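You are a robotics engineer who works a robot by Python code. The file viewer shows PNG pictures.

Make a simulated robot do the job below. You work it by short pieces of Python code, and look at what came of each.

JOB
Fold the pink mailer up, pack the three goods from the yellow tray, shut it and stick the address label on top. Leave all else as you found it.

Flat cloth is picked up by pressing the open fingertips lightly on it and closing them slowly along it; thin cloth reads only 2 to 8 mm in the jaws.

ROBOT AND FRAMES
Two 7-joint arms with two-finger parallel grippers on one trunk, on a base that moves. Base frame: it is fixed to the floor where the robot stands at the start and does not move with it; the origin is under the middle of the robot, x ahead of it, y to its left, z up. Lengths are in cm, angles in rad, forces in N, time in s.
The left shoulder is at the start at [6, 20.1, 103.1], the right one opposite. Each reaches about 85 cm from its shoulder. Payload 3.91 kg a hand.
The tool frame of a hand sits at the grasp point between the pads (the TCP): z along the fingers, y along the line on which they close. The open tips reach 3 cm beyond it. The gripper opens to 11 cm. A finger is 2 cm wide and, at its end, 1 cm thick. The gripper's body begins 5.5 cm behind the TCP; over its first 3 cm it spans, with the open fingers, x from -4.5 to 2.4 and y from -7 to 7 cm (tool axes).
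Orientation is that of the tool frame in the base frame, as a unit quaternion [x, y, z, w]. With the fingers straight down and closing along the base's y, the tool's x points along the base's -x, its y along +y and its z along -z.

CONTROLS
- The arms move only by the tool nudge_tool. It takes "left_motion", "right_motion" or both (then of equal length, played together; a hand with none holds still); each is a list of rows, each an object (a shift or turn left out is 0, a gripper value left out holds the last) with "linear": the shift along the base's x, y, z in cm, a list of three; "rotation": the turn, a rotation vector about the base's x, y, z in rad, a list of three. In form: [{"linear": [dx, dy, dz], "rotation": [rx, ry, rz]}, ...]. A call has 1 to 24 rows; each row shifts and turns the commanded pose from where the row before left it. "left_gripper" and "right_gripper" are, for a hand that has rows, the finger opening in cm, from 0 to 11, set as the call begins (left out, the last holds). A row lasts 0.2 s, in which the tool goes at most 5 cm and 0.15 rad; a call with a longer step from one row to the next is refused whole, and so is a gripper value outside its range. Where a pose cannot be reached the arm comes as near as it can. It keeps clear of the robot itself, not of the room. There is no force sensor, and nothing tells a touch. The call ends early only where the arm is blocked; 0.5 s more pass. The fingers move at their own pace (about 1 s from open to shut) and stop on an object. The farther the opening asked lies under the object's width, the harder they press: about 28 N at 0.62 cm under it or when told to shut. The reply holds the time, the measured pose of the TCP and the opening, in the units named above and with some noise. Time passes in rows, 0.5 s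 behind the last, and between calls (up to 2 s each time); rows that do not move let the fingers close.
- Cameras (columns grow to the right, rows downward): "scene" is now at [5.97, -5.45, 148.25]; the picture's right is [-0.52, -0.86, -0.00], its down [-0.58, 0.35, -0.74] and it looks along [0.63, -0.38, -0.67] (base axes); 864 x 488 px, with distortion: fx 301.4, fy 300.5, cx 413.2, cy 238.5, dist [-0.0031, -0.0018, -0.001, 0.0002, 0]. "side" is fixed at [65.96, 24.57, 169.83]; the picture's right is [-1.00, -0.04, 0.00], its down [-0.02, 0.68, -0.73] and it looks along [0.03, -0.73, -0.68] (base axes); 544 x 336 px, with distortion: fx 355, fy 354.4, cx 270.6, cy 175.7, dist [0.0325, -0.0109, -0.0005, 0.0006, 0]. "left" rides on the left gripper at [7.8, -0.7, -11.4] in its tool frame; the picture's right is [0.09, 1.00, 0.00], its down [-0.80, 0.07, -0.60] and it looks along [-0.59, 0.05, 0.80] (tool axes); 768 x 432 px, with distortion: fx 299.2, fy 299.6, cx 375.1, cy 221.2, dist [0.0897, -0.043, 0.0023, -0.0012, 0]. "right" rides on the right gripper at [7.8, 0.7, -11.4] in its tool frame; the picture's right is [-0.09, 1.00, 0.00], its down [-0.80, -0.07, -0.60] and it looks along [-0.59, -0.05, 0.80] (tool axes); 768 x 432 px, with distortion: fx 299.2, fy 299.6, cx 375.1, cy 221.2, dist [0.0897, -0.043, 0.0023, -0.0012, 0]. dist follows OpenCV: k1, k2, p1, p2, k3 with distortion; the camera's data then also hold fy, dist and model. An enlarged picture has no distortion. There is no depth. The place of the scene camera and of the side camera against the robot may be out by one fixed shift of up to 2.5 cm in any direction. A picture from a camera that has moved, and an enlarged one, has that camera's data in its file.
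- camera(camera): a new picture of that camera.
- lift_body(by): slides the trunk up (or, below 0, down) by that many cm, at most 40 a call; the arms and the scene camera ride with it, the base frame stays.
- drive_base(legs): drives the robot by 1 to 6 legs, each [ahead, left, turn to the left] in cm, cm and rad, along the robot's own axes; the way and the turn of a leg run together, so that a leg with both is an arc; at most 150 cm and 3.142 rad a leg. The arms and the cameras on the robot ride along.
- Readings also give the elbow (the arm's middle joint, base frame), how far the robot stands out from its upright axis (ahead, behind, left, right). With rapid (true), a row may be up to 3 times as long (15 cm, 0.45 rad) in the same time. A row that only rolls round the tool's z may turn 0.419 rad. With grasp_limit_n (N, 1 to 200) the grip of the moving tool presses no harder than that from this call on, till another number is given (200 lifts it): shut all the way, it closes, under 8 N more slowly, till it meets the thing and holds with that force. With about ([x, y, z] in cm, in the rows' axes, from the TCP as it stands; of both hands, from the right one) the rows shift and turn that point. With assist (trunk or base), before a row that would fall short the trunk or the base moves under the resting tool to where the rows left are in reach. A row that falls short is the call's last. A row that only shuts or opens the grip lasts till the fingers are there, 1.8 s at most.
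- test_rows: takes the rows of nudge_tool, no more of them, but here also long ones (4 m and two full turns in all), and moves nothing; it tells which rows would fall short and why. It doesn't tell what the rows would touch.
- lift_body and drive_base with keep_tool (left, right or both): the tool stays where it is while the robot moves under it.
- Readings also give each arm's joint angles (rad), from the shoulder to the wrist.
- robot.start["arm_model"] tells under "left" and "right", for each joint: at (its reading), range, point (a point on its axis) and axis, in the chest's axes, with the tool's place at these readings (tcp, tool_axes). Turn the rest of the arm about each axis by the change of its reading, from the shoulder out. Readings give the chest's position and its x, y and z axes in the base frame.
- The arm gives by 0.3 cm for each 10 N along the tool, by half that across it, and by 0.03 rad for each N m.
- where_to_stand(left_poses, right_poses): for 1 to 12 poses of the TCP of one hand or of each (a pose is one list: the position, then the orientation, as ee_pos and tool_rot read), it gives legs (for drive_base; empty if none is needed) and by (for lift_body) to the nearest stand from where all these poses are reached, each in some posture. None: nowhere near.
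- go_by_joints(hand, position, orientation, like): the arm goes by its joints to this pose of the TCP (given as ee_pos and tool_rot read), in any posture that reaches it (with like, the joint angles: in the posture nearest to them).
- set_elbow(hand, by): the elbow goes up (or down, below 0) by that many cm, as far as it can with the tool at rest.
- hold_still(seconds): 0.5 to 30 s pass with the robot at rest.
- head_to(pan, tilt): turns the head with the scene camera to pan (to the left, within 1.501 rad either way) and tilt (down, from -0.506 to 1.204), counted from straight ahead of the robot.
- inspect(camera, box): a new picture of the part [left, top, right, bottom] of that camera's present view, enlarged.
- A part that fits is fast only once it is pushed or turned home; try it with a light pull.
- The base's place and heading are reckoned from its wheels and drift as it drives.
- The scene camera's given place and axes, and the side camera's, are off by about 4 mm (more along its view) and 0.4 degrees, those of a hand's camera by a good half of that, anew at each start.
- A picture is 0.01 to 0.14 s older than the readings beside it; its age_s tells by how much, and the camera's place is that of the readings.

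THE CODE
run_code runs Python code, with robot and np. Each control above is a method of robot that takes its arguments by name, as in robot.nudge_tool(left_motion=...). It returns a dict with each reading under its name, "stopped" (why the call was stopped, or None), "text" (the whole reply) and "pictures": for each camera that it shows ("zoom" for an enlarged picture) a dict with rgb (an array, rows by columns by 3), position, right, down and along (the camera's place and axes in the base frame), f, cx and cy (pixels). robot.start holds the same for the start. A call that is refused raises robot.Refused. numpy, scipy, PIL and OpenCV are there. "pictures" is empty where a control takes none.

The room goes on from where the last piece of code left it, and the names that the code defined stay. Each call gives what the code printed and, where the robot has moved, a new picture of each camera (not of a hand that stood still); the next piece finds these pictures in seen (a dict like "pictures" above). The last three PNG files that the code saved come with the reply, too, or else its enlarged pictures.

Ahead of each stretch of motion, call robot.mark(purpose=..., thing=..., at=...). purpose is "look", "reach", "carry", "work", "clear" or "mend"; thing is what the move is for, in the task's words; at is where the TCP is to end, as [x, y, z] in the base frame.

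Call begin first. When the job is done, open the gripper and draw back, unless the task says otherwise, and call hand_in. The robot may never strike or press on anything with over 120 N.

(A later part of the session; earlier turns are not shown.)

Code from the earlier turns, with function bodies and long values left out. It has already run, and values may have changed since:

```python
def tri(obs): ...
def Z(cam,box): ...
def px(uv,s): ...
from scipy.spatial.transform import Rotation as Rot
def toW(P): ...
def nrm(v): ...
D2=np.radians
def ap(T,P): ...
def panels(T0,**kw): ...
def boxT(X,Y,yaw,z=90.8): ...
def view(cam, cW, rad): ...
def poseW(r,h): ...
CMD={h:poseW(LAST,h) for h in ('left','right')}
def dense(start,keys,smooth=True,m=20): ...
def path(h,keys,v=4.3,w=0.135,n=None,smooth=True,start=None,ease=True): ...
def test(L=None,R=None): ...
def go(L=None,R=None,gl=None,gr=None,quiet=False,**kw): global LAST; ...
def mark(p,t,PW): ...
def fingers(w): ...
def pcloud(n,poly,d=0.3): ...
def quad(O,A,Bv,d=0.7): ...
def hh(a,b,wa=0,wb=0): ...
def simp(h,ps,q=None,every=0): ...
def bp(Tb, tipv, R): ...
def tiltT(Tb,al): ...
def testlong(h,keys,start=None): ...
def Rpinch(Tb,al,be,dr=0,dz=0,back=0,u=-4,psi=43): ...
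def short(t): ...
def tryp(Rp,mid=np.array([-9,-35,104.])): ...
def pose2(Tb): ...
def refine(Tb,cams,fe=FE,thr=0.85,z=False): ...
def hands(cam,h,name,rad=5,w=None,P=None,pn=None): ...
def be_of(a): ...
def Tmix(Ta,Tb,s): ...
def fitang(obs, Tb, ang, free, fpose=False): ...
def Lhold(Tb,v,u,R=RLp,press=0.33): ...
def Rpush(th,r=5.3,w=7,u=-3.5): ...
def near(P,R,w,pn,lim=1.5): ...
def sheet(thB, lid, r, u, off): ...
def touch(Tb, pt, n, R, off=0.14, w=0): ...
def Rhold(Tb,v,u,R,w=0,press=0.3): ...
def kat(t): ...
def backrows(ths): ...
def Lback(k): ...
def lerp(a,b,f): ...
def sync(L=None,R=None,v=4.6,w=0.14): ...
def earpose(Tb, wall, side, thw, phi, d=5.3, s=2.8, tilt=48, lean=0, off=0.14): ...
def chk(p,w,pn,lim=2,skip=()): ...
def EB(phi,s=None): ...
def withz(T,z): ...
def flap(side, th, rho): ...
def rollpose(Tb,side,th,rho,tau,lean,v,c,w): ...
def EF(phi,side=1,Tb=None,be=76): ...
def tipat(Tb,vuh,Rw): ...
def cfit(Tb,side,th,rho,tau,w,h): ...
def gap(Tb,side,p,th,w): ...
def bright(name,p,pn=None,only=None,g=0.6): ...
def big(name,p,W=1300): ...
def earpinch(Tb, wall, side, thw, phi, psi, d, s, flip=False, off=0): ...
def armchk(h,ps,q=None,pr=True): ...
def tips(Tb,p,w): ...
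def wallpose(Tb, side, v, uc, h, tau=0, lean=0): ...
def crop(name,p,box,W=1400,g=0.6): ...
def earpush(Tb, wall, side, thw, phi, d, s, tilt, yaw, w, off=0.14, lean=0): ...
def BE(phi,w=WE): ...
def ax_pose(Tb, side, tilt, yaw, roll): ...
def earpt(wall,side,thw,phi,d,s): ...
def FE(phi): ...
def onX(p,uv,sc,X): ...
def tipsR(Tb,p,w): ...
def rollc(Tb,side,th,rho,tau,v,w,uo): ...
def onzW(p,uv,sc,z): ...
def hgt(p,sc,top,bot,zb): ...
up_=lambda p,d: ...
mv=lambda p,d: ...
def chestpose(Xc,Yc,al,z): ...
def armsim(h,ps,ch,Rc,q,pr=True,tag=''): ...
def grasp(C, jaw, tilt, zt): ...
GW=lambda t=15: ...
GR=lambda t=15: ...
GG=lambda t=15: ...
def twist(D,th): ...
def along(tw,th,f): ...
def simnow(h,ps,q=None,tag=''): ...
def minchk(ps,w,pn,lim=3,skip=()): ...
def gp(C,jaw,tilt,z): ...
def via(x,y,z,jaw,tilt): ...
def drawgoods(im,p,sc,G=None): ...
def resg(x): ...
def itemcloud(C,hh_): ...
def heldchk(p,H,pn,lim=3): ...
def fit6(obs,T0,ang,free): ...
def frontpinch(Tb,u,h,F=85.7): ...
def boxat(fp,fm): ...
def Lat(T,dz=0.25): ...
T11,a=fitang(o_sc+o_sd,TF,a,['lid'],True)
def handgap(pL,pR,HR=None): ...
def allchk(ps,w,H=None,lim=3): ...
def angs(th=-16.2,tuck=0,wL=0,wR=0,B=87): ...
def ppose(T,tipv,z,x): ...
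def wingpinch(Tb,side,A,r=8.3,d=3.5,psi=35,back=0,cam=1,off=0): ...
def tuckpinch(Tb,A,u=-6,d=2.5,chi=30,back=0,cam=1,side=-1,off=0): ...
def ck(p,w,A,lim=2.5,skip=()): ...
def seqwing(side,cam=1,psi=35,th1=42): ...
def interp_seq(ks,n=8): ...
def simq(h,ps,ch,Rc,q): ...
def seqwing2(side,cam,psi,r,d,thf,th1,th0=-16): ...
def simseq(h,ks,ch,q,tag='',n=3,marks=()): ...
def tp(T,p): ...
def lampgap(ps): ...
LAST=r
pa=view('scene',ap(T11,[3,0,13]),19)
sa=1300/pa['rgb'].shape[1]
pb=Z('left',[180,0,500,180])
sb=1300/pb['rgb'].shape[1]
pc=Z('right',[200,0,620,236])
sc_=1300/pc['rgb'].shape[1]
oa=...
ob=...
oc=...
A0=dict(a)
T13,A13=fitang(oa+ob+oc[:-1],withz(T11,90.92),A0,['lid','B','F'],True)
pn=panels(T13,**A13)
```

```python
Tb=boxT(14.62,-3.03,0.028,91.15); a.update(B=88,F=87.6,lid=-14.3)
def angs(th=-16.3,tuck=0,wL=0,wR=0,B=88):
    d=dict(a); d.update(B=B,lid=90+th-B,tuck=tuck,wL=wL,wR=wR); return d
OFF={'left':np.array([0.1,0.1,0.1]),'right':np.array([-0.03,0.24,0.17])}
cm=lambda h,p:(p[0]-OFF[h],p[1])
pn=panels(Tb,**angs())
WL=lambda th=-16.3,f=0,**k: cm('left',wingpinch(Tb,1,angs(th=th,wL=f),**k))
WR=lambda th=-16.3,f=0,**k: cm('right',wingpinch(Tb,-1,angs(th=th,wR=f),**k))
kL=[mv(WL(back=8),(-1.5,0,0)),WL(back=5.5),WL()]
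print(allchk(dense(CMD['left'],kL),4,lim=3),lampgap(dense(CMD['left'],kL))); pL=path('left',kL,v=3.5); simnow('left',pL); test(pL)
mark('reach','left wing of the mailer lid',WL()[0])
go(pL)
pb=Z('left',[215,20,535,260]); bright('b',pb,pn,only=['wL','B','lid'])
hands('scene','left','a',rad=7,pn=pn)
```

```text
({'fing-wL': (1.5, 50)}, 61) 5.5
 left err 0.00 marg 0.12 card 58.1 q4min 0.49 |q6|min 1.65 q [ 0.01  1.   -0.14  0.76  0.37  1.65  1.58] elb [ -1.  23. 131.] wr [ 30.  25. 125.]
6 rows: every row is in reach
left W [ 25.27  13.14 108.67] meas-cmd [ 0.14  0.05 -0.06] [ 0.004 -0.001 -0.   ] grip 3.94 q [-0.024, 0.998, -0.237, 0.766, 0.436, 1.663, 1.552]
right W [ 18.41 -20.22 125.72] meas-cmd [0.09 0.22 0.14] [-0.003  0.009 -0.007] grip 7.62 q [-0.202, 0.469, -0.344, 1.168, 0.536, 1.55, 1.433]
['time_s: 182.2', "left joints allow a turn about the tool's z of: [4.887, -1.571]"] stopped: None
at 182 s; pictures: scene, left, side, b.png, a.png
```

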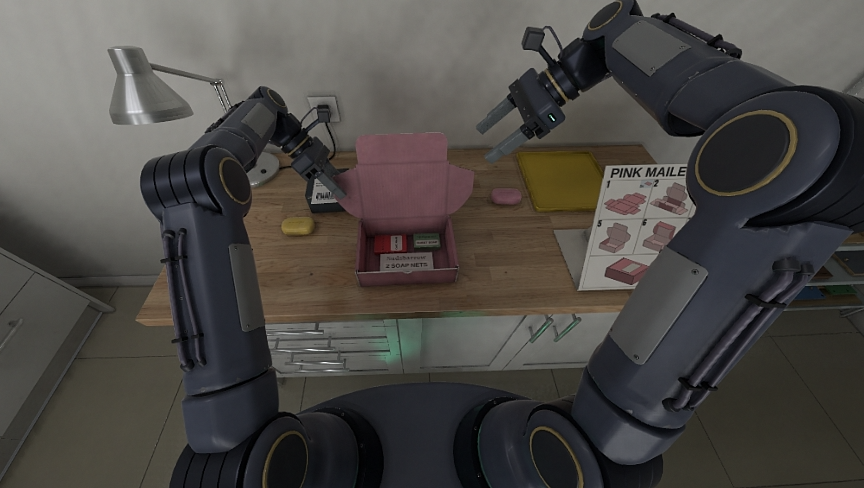

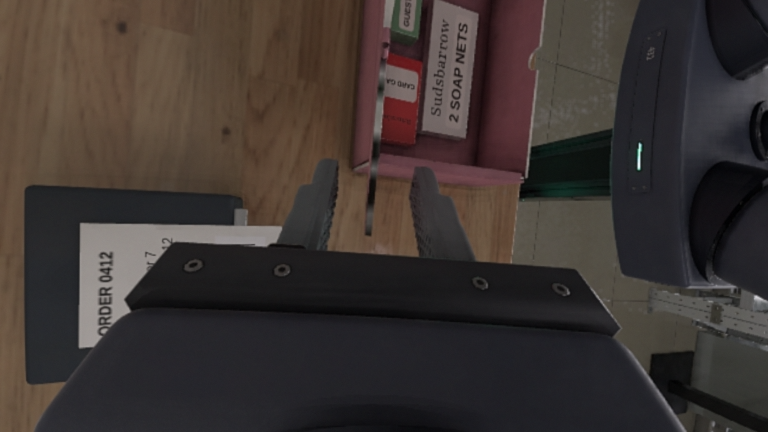

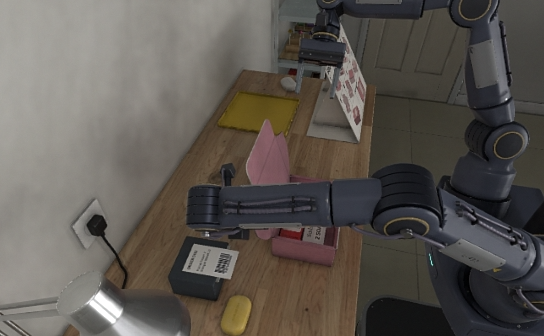

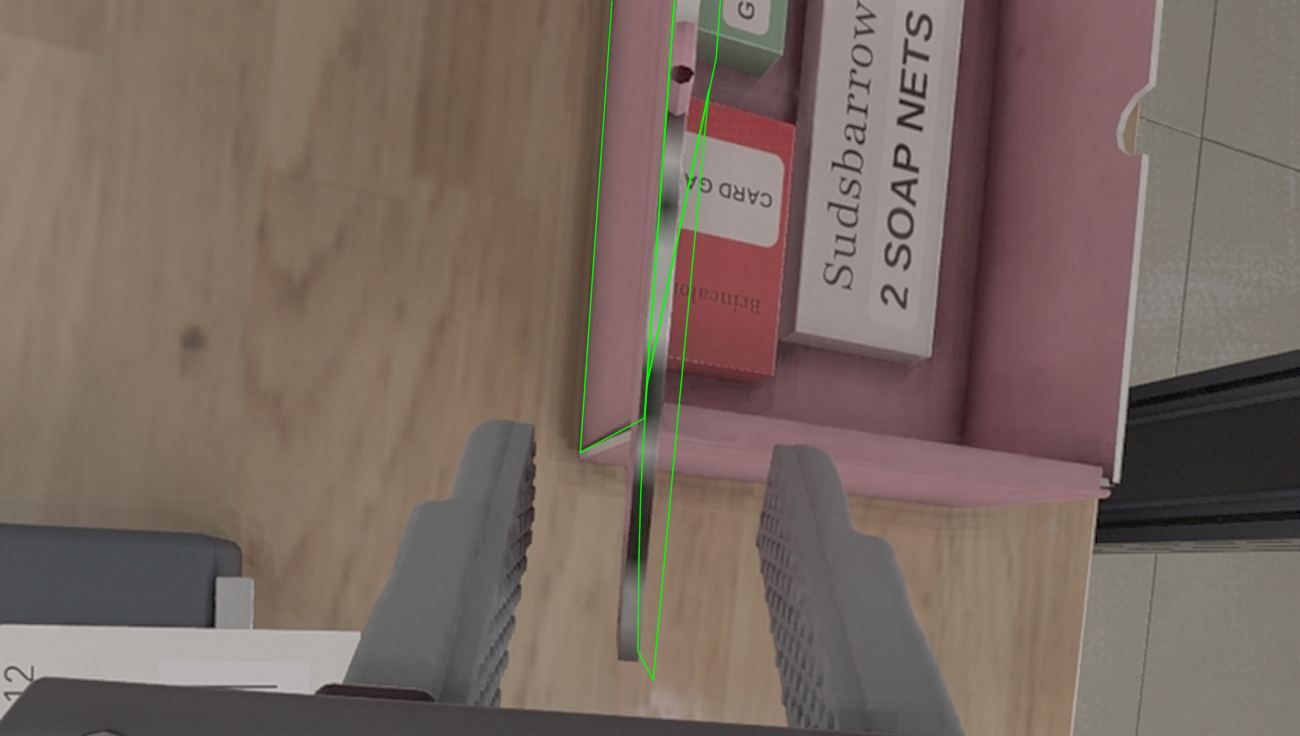

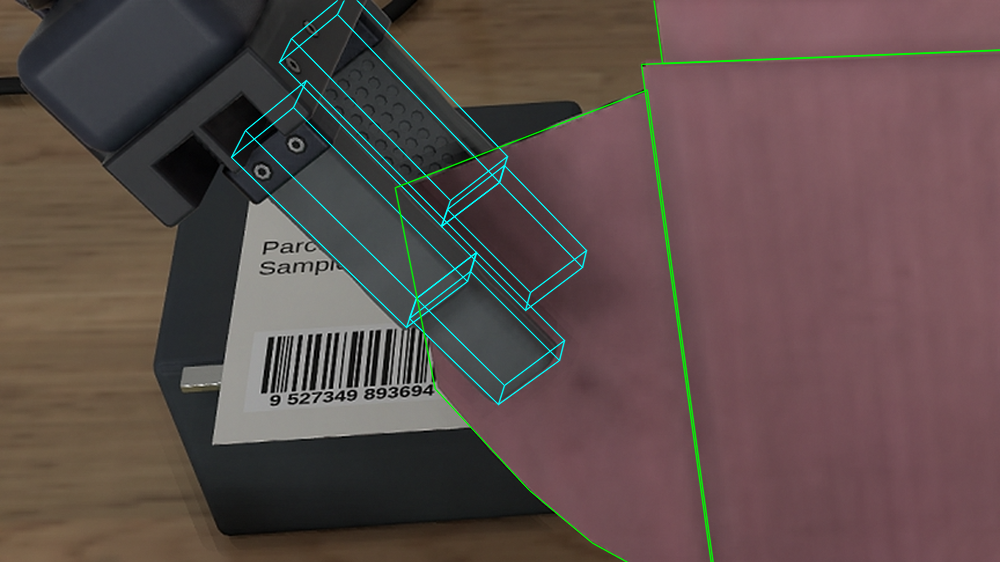

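```python
TK=lambda th,f,back=0,**k: cm('right',tuckpinch(Tb,angs(th=th,tuck=f),chi=42,u=-6.5,d=2.7,back=back,**k))
mark('work','mailer lid, held by its left wing',WL(2)[0])
go(L=[CMD['left']],gl=0,quiet=True); print(LAST['left_grip_width'])
pL=path('left',[WL(t) for t in (-10,-4,2)],w=0.07,smooth=True); pR=path('right',[TK(2,0,7.5)],n=len(pL)); print(len(pL),len(pR))
go(pL,pR,gr=4.0)
pn=panels(Tb,**angs(th=2))
p=view('scene',ap(Tb,[3,0,13]),20); bright('a',p,pn,g=0.8)
pc=Z('right',[160,0,620,260]); bright('c',pc,pn,only=['wR','B','F','sL','sR','tuck','lid'])
```

```text
0.22
6 6
left W [ 21.7   13.08 109.16] meas-cmd [-0.05  0.08 -0.04] [0.    0.005 0.001] grip 0.22 q [-0.066, 0.7, -0.223, 1.279, 0.433, 1.208, 1.288]
right W [ 22.26 -16.25 123.89] meas-cmd [0.07 0.34 0.02] [-0.001  0.01  -0.003] grip 4.02 q [-0.22, 0.607, -0.319, 1.051, 0.564, 1.513, 1.48]
['time_s: 184.9', "left joints allow a turn about the tool's z of: [5.061, -1.92]", "right joints allow a turn about the tool's z of: [1.571, -5.236]"] stopped: None
at 185 s; pictures: scene, right, left, side, a.png, c.png
```

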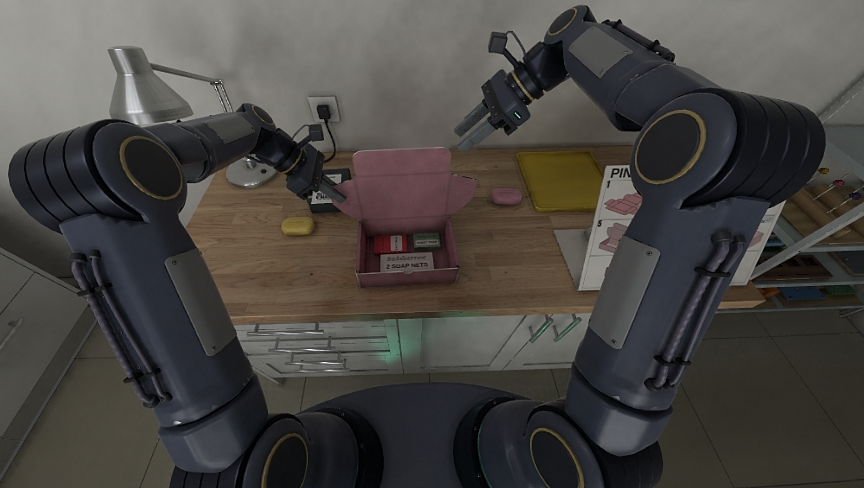

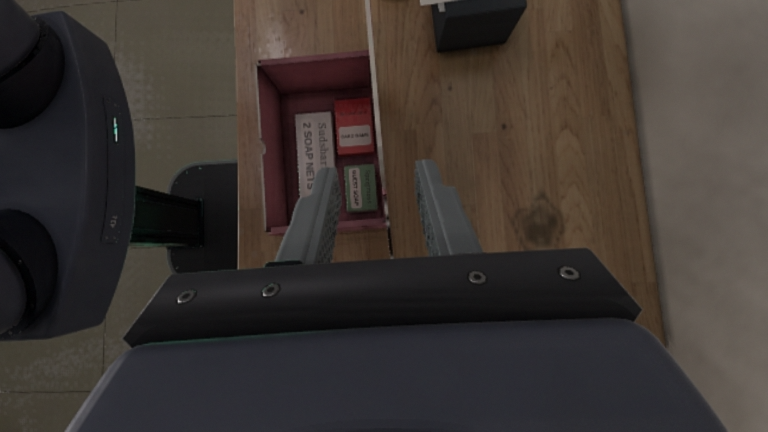

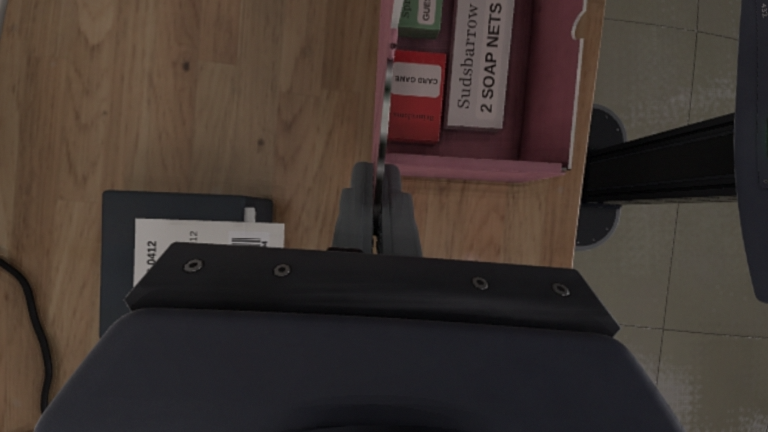

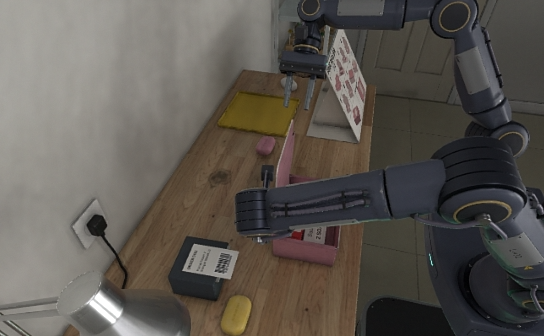

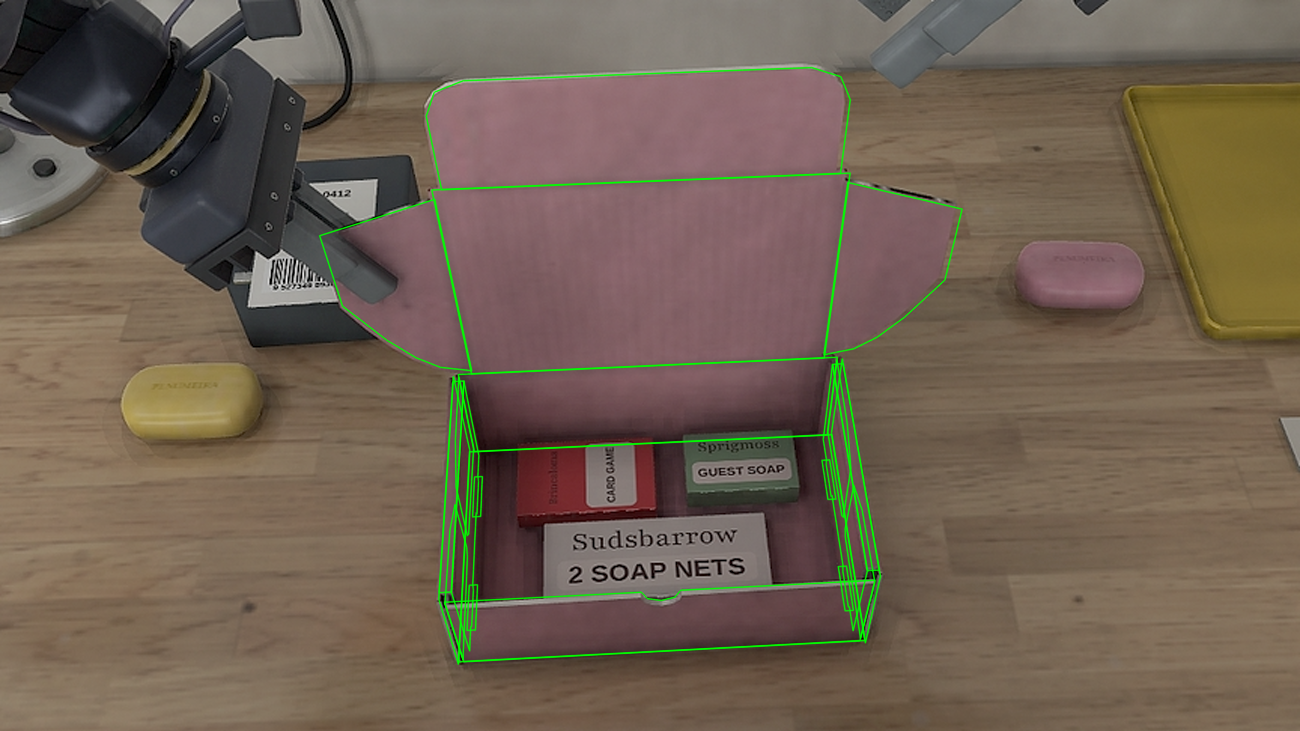

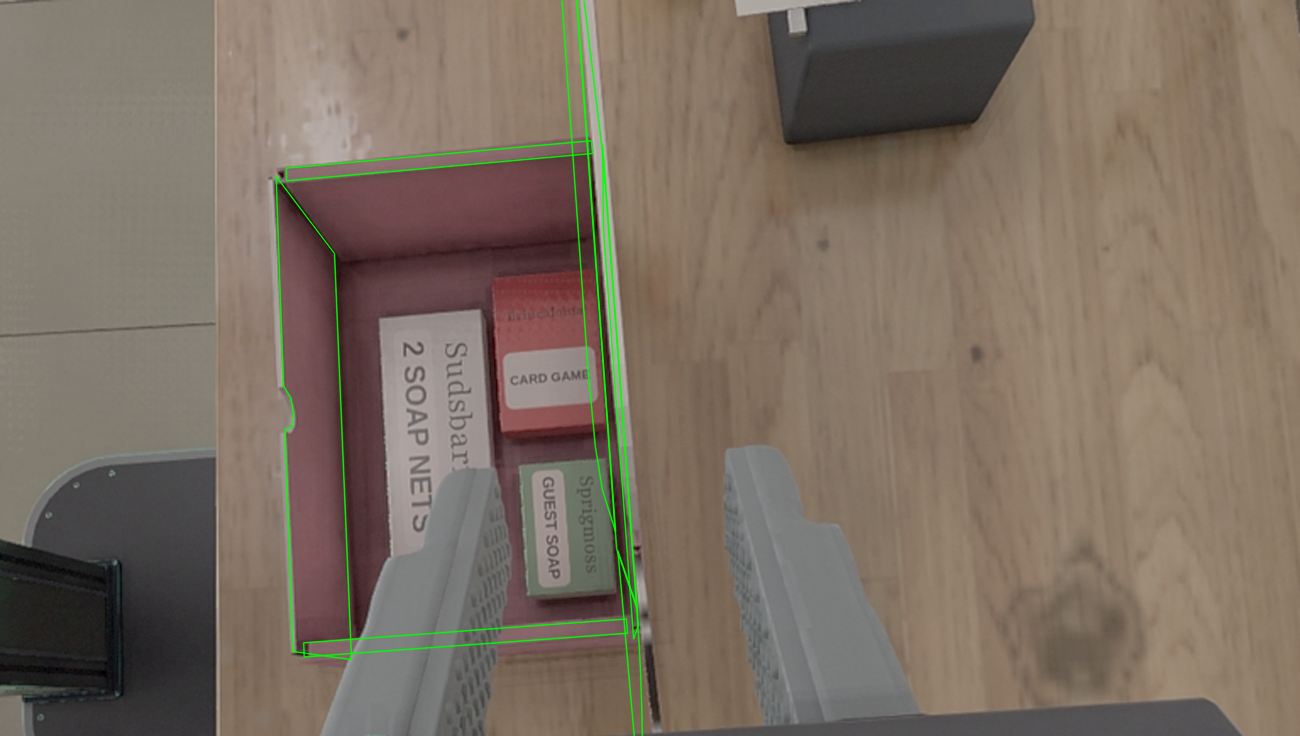

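```python
pin=path('right',[TK(2,0,0,off=-0.1)],v=3.2)
arc=path('right',[TK(2,f) for f in np.linspace(0,116,13)[1:]],w=0.125,start=TK(2,0)); print(len(pin),len(arc))
test(R=pin+arc); q=simnow('right',pin+arc)
print(min(handgap(CMD['left'],p_) for p_ in arc))
mark('reach','tuck flap of the mailer lid',TK(2,0)[0])
go(R=pin,quiet=True); go(R=[CMD['right']],gr=0)
hands('scene','right','a',rad=7,pn=pn)
```

```text
4 18
22 rows: every row is in reach
 right err 0.00 marg 0.49 card 13.9 q4min 1.09 |q6|min 0.44 q [ 0.2   0.88  0.04  2.03  2.11  1.52 -1.97] elb [ -2. -36. 133.] wr [  5. -26. 104.]
19.340408343313072
left W [ 21.72  13.09 109.16] meas-cmd [-0.03  0.09 -0.04] [0.004 0.003 0.001] grip 0.22 q [-0.066, 0.698, -0.223, 1.283, 0.433, 1.203, 1.288]
right W [ 22.52 -11.16 118.31] meas-cmd [0.19 0.41 0.01] [-0.003  0.013  0.002] grip 0.25 q [-0.271, 0.667, -0.295, 1.176, 0.581, 1.328, 1.449]
['time_s: 186.8', "right joints allow a turn about the tool's z of: [1.745, -5.236]"] stopped: None
at 187 s; pictures: scene, right, side, a.png
```

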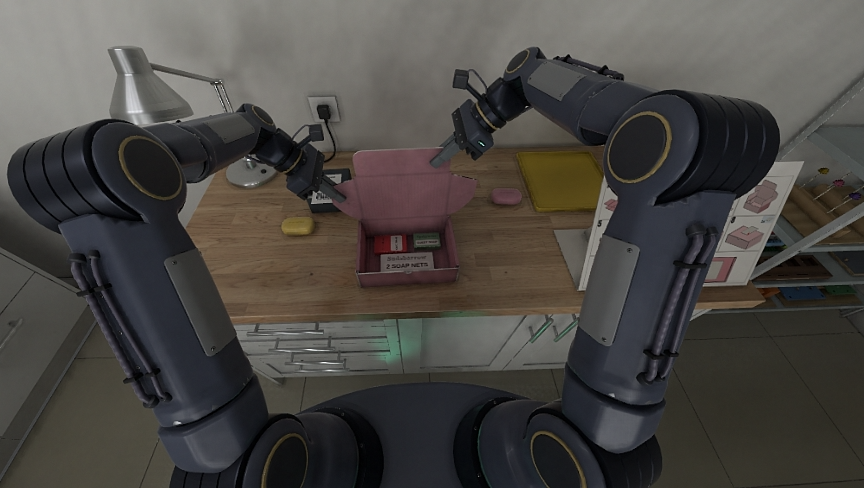

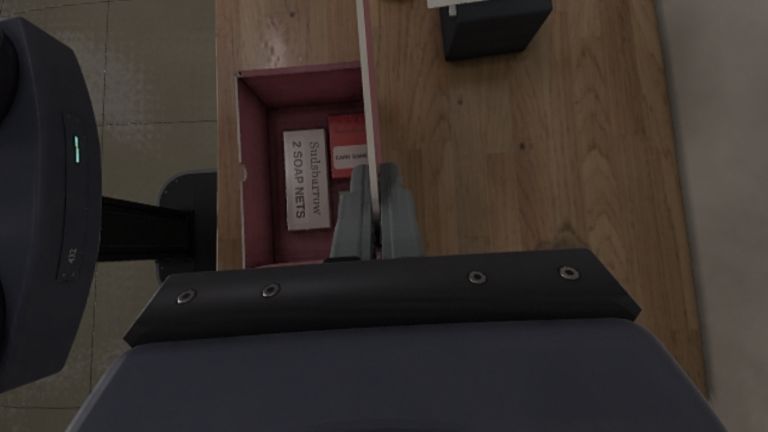

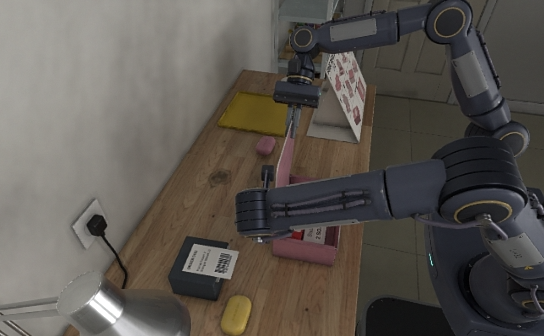

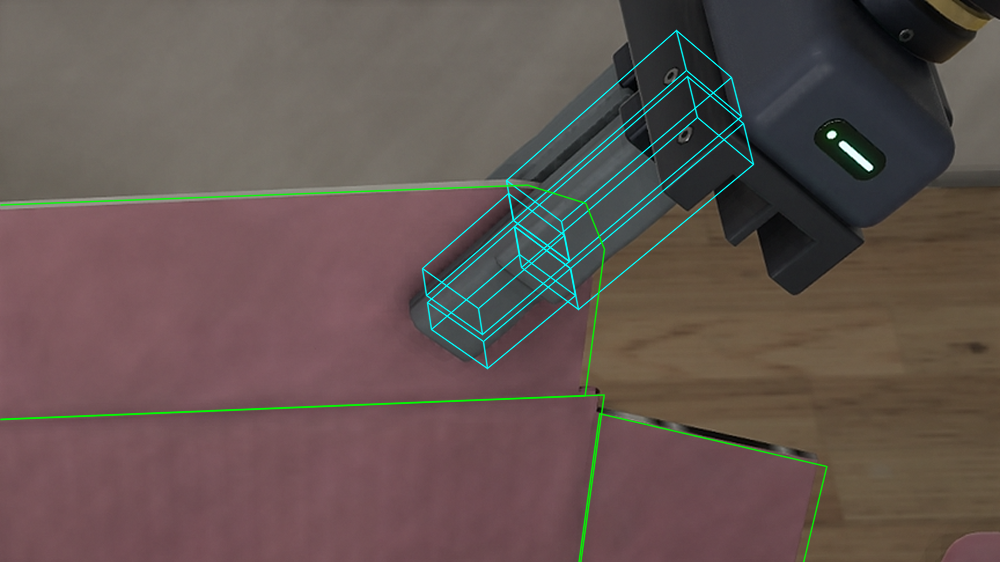

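```python
def rotabout(p,pt,ax,deg):
    R=Rot.from_rotvec(nrm(ax)*D2(deg)).as_matrix(); return (pt+R@(p[0]-pt),R@p[1])
TLid=pn['lid'][0]; Pm,Rm=poseW(LAST,'right'); offn=Pm-CMD['right'][0]
ctk=ap(TLid,[30.05,0,-0.2])-np.array([0.1,0.3,0.08]); axk=-Tb[:3,1]
TK0=CMD['right']; TKa=lambda f: rotabout(TK0,ctk,axk,f)
print(TKa(116)[0].round(2),TK(2,116)[0].round(2))
mark('work','tuck flap of the mailer lid',TKa(116)[0])
go(R=path('right',[TKa(f) for f in np.linspace(0,116,13)[1:]],w=0.125))
pn=panels(Tb,**angs(th=2,tuck=116))
p=view('scene',ap(Tb,[3,0,13]),20); bright('a',p,pn,g=0.8)
p=view('side',ap(Tb,[3,-5,13]),16); bright('b',p,None,g=0.8)
```

```text
[ 17.99 -11.69 111.34] [ 17.85 -11.69 111.18]
left W [ 21.67  13.13 109.18] meas-cmd [-0.07  0.13 -0.02] [ 0.006 -0.005  0.   ] grip 0.22 q [-0.066, 0.693, -0.223, 1.288, 0.431, 1.196, 1.281]
right W [ 18.12 -11.33 111.46] meas-cmd [0.13 0.36 0.12] [ 0.003  0.015 -0.   ] grip 0.23 q [0.201, 0.873, 0.065, 2.033, 2.133, 1.494, -1.972]
['time_s: 190.9', "right joints allow a turn about the tool's z of: [5.236, -1.571]"] stopped: None
at 191 s; pictures: scene, right, side, a.png, b.png
```

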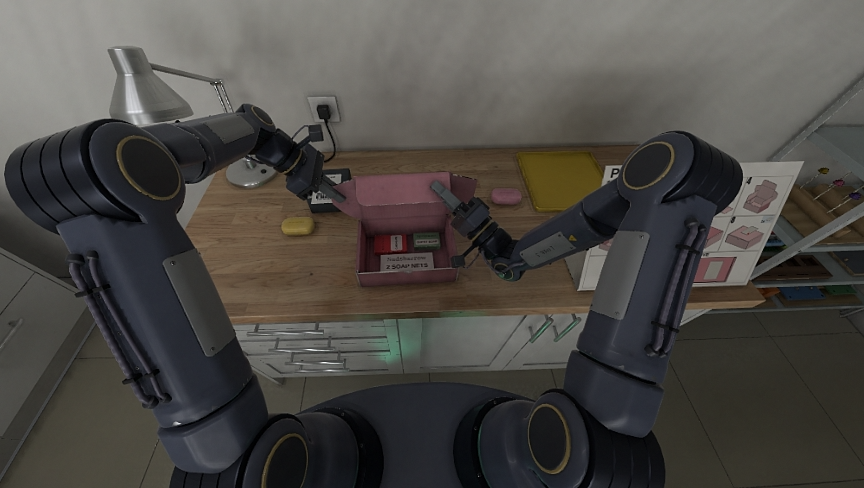

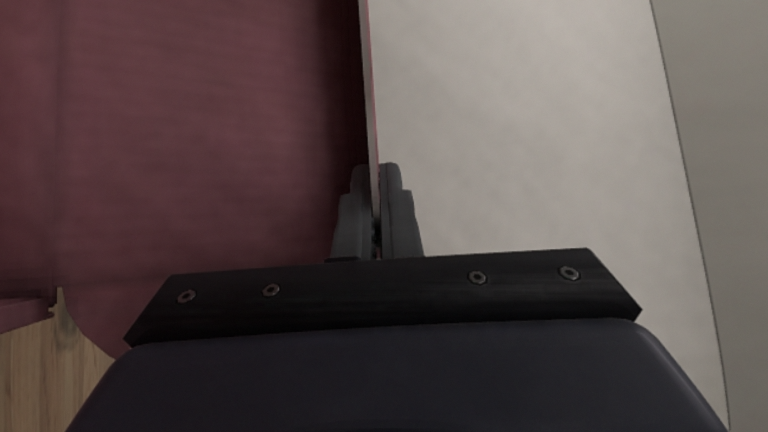

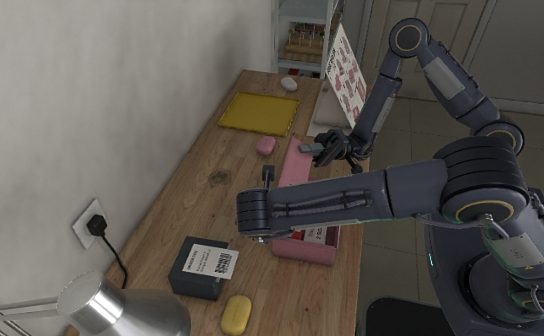

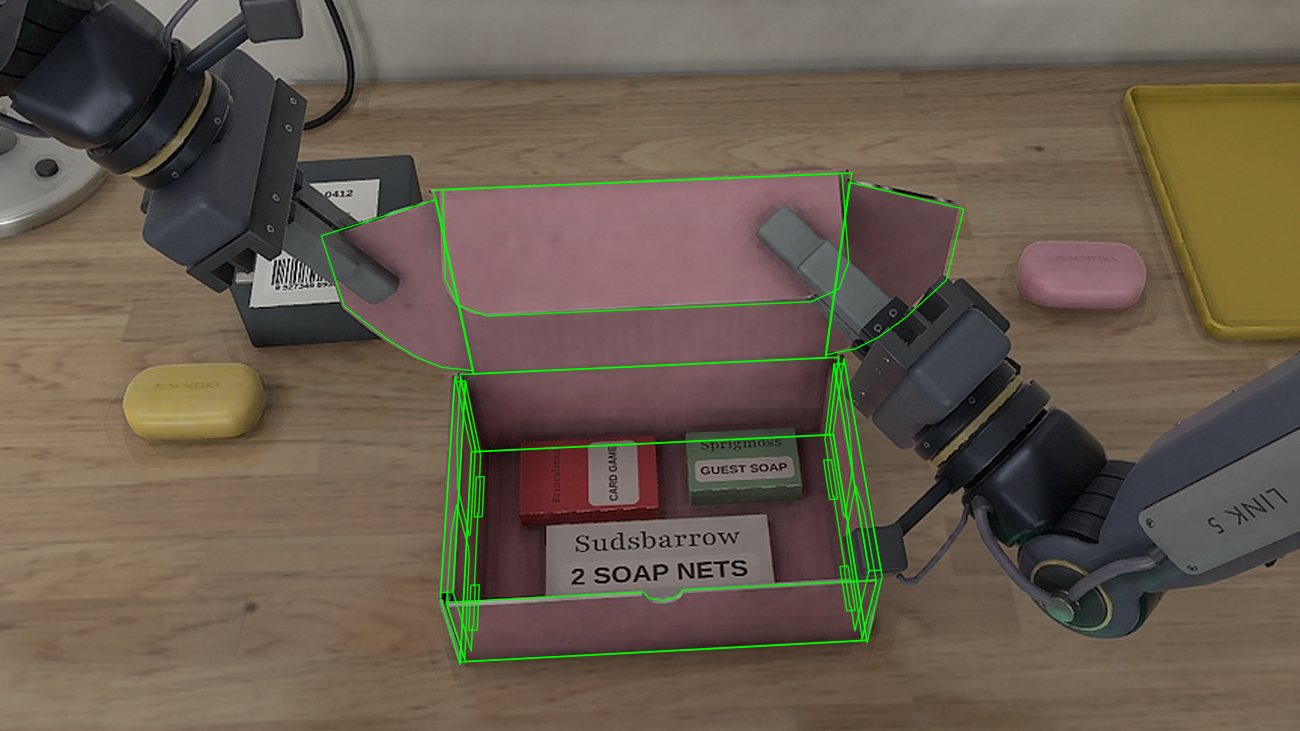

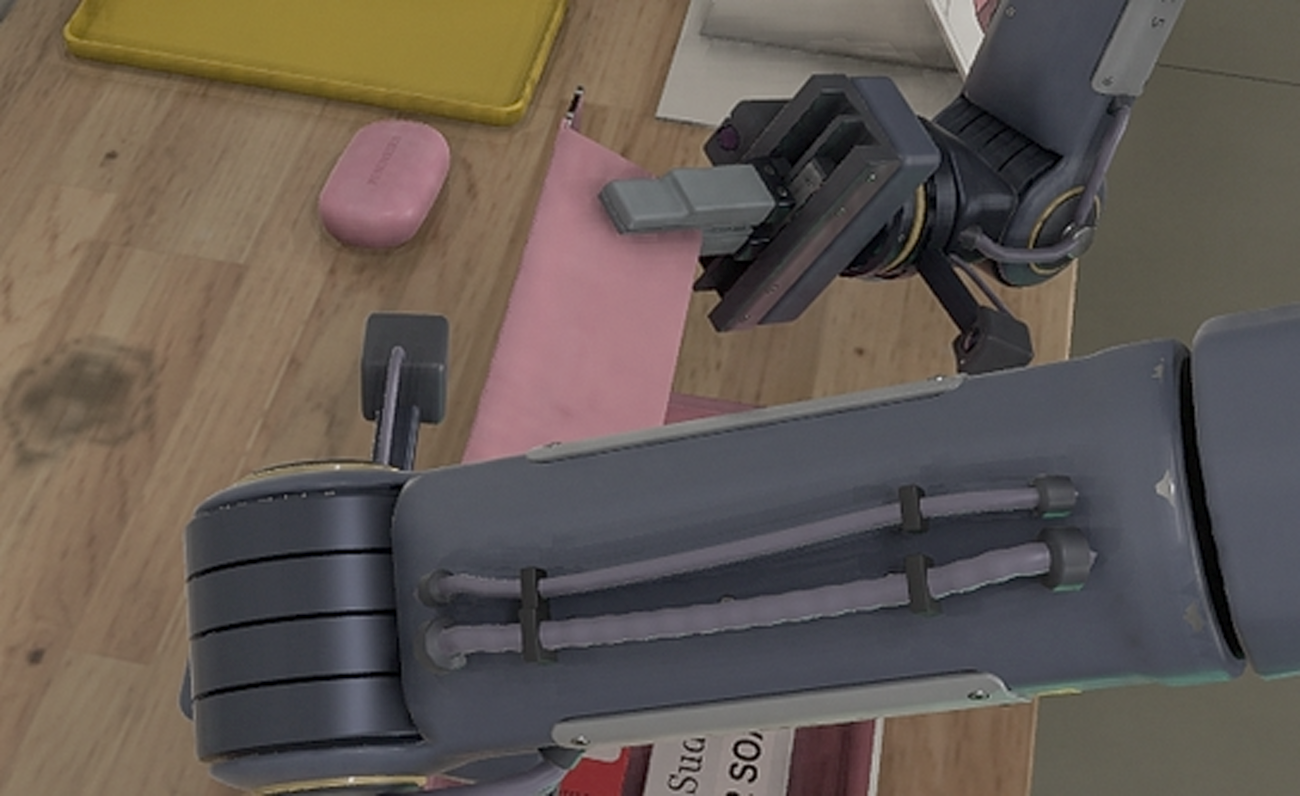

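```python
bk=lambda p,d:(p[0]-d*p[1][:,2],p[1])
k1=[TKa(f) for f in np.linspace(116,64,7)[1:]]
mid=lerp(bk(TKa(52),7.5),WR(2,0,back=8),0.5)
k2=[bk(TKa(58),1.5),bk(TKa(54),6.5),mv(mid,(0,-1.5,1.0)),WR(2,0,back=7.5),WR(2,0,back=4.5),WR(2,0)]
for tk in (48,56,66):
    pn=panels(Tb,**angs(th=2,tuck=tk)); print(tk,allchk(dense(TKa(64),k2)[20:],3.6,lim=3))
p1=path('right',k1); p2=path('right',k2,start=k1[-1],v=3.8); print(len(p1),len(p2)); q=simnow('right',p1+p2); test(R=p1+p2)
```

```text
48 ({'fing-tuck': (0.8, 0), 'fing-wR': (1.6, 78)}, 101)
56 ({'fing-tuck': (1.4, 12), 'fing-wR': (1.6, 78)}, 101)
66 ({'fing-tuck': (0.4, 7), 'fing-wR': (1.6, 78)}, 101)
8 13
 right err 0.00 marg 0.50 card 13.5 q4min 1.18 |q6|min 0.47 q [-0.01  0.7  -0.12  1.27  0.37  1.19  1.33] elb [ -6. -33. 139.] wr [ 23. -31. 126.]
21 rows: every row is in reach
at 191 s; pictures: scene, side
```

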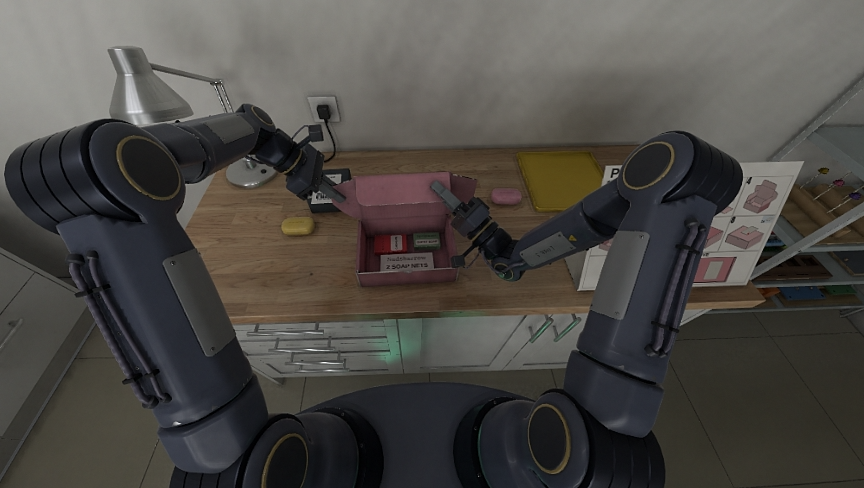

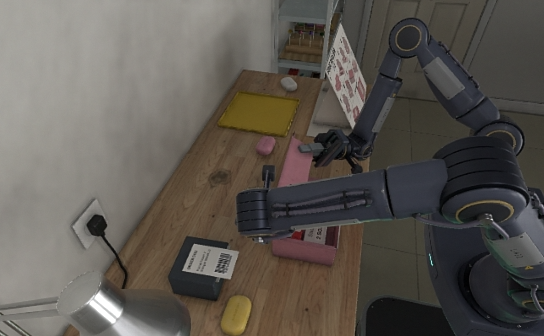

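```python
mark('work','tuck flap of the mailer lid',k1[-1][0])
go(R=path('right',[TKa(f) for f in np.linspace(116,68,7)[1:]]),quiet=True)
mark('reach','right wing of the mailer lid',WR(2,0)[0])
pre=[TKa(65),TKa(62),TKa(60)]
go(R=pre+path('right',k2,start=pre[-1],v=3.8),gr=3.6)
pn=panels(Tb,**angs(th=2,tuck=58))
p=view('scene',ap(Tb,[3,0,13]),20); bright('a',p,pn,g=0.8); pa=p
pc=Z('right',[215,20,535,260]); bright('c',pc,pn,only=['wR','B','tuck','lid'])
```

```text
left W [ 21.84  13.05 109.2 ] meas-cmd [ 0.09  0.05 -0.  ] [0.006 0.003 0.001] grip 0.22 q [-0.066, 0.698, -0.223, 1.281, 0.431, 1.206, 1.288]
right W [ 22.83 -18.76 109.2 ] meas-cmd [0.07 0.21 0.07] [-0.002  0.004 -0.002] grip 3.61 q [-0.026, 0.702, -0.129, 1.274, 0.374, 1.187, 1.339]
['time_s: 196.2', "right joints allow a turn about the tool's z of: [1.92, -5.061]"] stopped: None
at 196 s; pictures: scene, right, side, a.png, c.png
```

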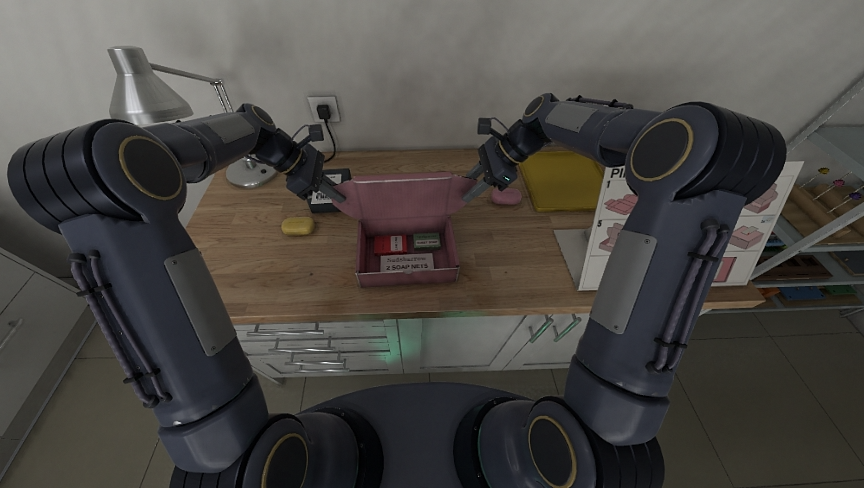

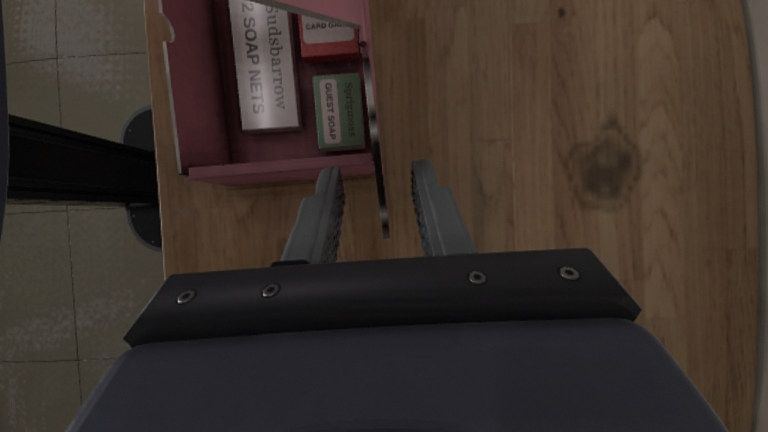

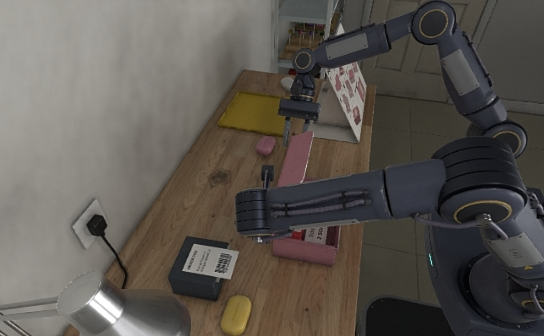

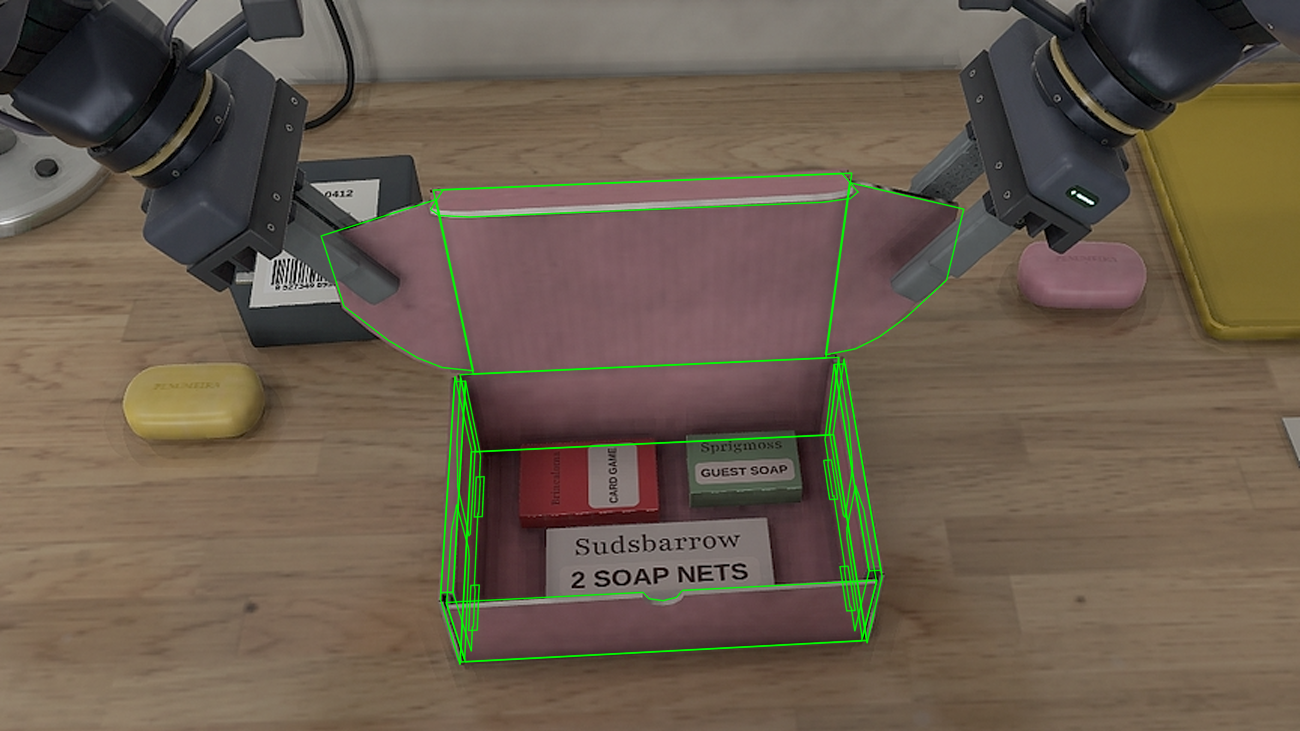

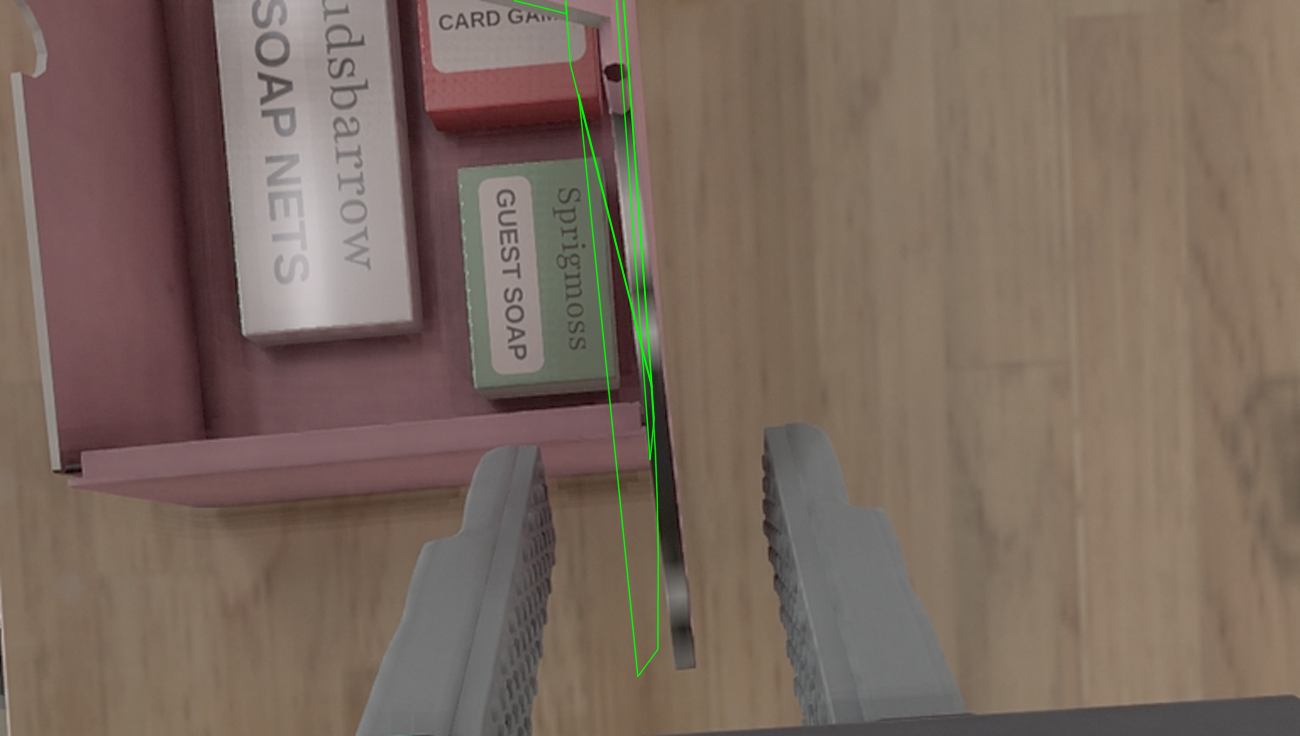

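```python
TLid=pn['lid'][0]; er=TLid[:3,0]; en=TLid[:3,2]; eu=Tb[:3,1]
W0={'left':CMD['left'],'right':mv(CMD['right'],-0.18*en)}
cw={'left':ap(TLid,[22,10.7,-0.16])-np.array([0.05,0.07,0.02]),'right':ap(TLid,[22,-10.7,-0.25])-np.array([0.07,0.22,0.08])}
chg={h:ap(TLid,[15.05,0,-0.16])-o for h,o in (('left',np.array([0.05,0.07,0.02])),('right',np.array([0.03,0.22,0.08])))}
def WF(h,f,th=2):
    p=rotabout(W0[h],cw[h],er*(1 if h=='left' else -1),f); return rotabout(p,chg[h],-eu,th-2)
print(WF('left',94,36)[0].round(2),WL(36,94)[0].round(2),WF('right',94,36)[0].round(2),WR(36,94)[0].round(2))
seq=[(f,2) for f in np.linspace(0,94,11)[1:]]
seq2=[(94,t) for t in np.linspace(2,37,6)[1:]]
for f,t in seq[5::2]+seq2[::2]:
    pn=panels(Tb,**angs(th=t,tuck=57,wL=f,wR=f)); print(round(f),round(t),[chk(WF(h,f,t),0.3,pn,2.5,('fing-w',)) for h in ('left','right')],handgap(WF('left',f,t),WF('right',f,t)).round(1))
kl=[WF('left',*s) for s in seq+seq2]; kr=[WF('right',*s) for s in seq+seq2]
simnow('left',interp_seq([CMD['left']]+kl,3)); simnow('right',interp_seq([CMD['right']]+kr,3)); test(kl,kr)
```

```text
[ 11.89   7.09 104.13] [ 11.59   7.27 104.08] [ 12.48 -13.81 104.05] [ 12.31 -13.82 104.01]
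56 2 [['fing-lid 2.5'], []] 19.1
75 2 [['body-tuck 2.3'], ['body-tuck 2.4']] 13.7
94 2 [['body-tuck 1.4', 'fing-lid 2.5'], ['body-tuck 1.4', 'fing-lid 2.5']] 8.2
94 9 [['body-tuck 1.4', 'fing-lid 2.5'], ['body-tuck 1.5', 'fing-lid 2.5']] 8.2
94 23 [['body-tuck 1.4', 'fing-lid 2.5'], ['body-tuck 1.5', 'fing-lid 2.5']] 8.2
94 37 [['body-tuck 1.5', 'fing-lid 2.5'], ['body-tuck 1.5']] 8.2
 left err 0.00 marg 0.22 card 46.4 q4min 1.33 |q6|min 0.05 q [-0.27  0.79  0.12  2.39  0.53 -1.36  2.76] elb [ -6.  18. 139.] wr [ -8.   6. 110.]
 right err 0.00 marg 0.23 card 13.3 q4min 1.32 |q6|min 0.04 q [-0.26  0.79  0.13  2.39  0.51 -1.37  2.76] elb [ -5. -26. 139.] wr [ -7. -14. 110.]
15 rows: every row is in reach
at 196 s; pictures: scene, side
```

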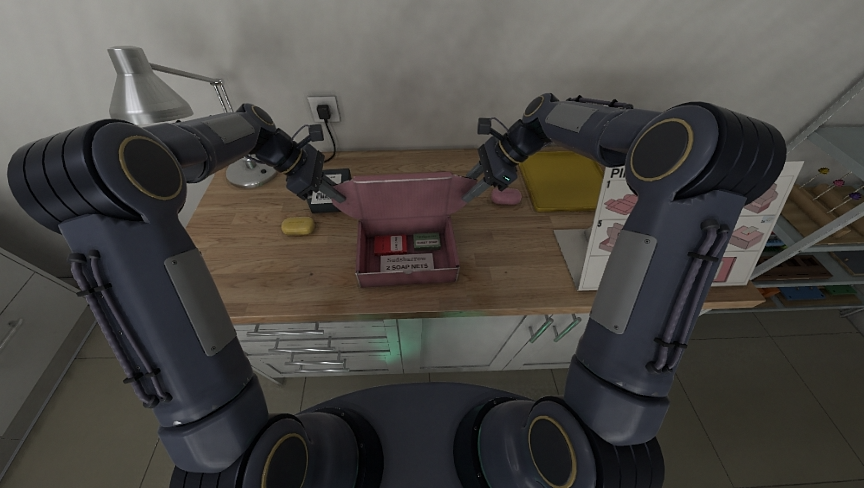

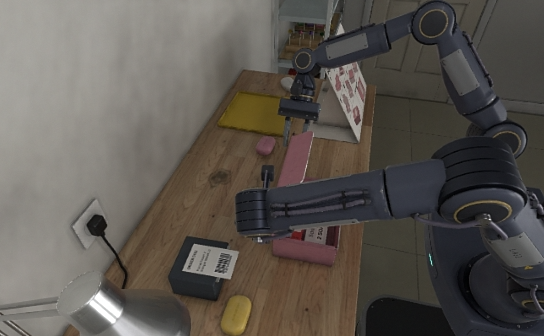

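```python
mark('work','both wings of the mailer lid',WF('right',94)[0])
go(R=[W0['right']],gr=0,quiet=True)
if LAST['right_grip_width']>0.4: go(R=[CMD['right']],gr=0,quiet=True)
print(LAST['right_grip_width'])
pL=path('left',[WF('left',*s) for s in seq],w=0.11); pR=path('right',[WF('right',*s) for s in seq],w=0.11,n=len(pL)); print(len(pL),len(pR))
go(pL,pR)
pn=panels(Tb,**angs(th=2,tuck=57,wL=94,wR=94))
p=view('scene',ap(Tb,[3,0,13]),16); bright('a',p,pn,g=0.8)
```

```text
0.21
16 16
left W [ 16.88   7.25 109.09] meas-cmd [0.07 0.02 0.07] [-0.001  0.005 -0.006] grip 0.22 q [-1.229, 0.838, -1.197, 1.937, 0.733, 0.326, 2.855]
right W [ 17.48 -13.73 109.19] meas-cmd [ 0.09 -0.06  0.24] [-0.     0.007  0.047] grip 0.2 q [-1.206, 0.796, -1.148, 1.937, 0.663, 0.304, 2.869]
['time_s: 200.6', "left joints allow a turn about the tool's z of: [6.283, 0.0]", "right joints allow a turn about the tool's z of: [0.0, -6.283]"] stopped: None
at 201 s; pictures: scene, right, left, side, a.png
```

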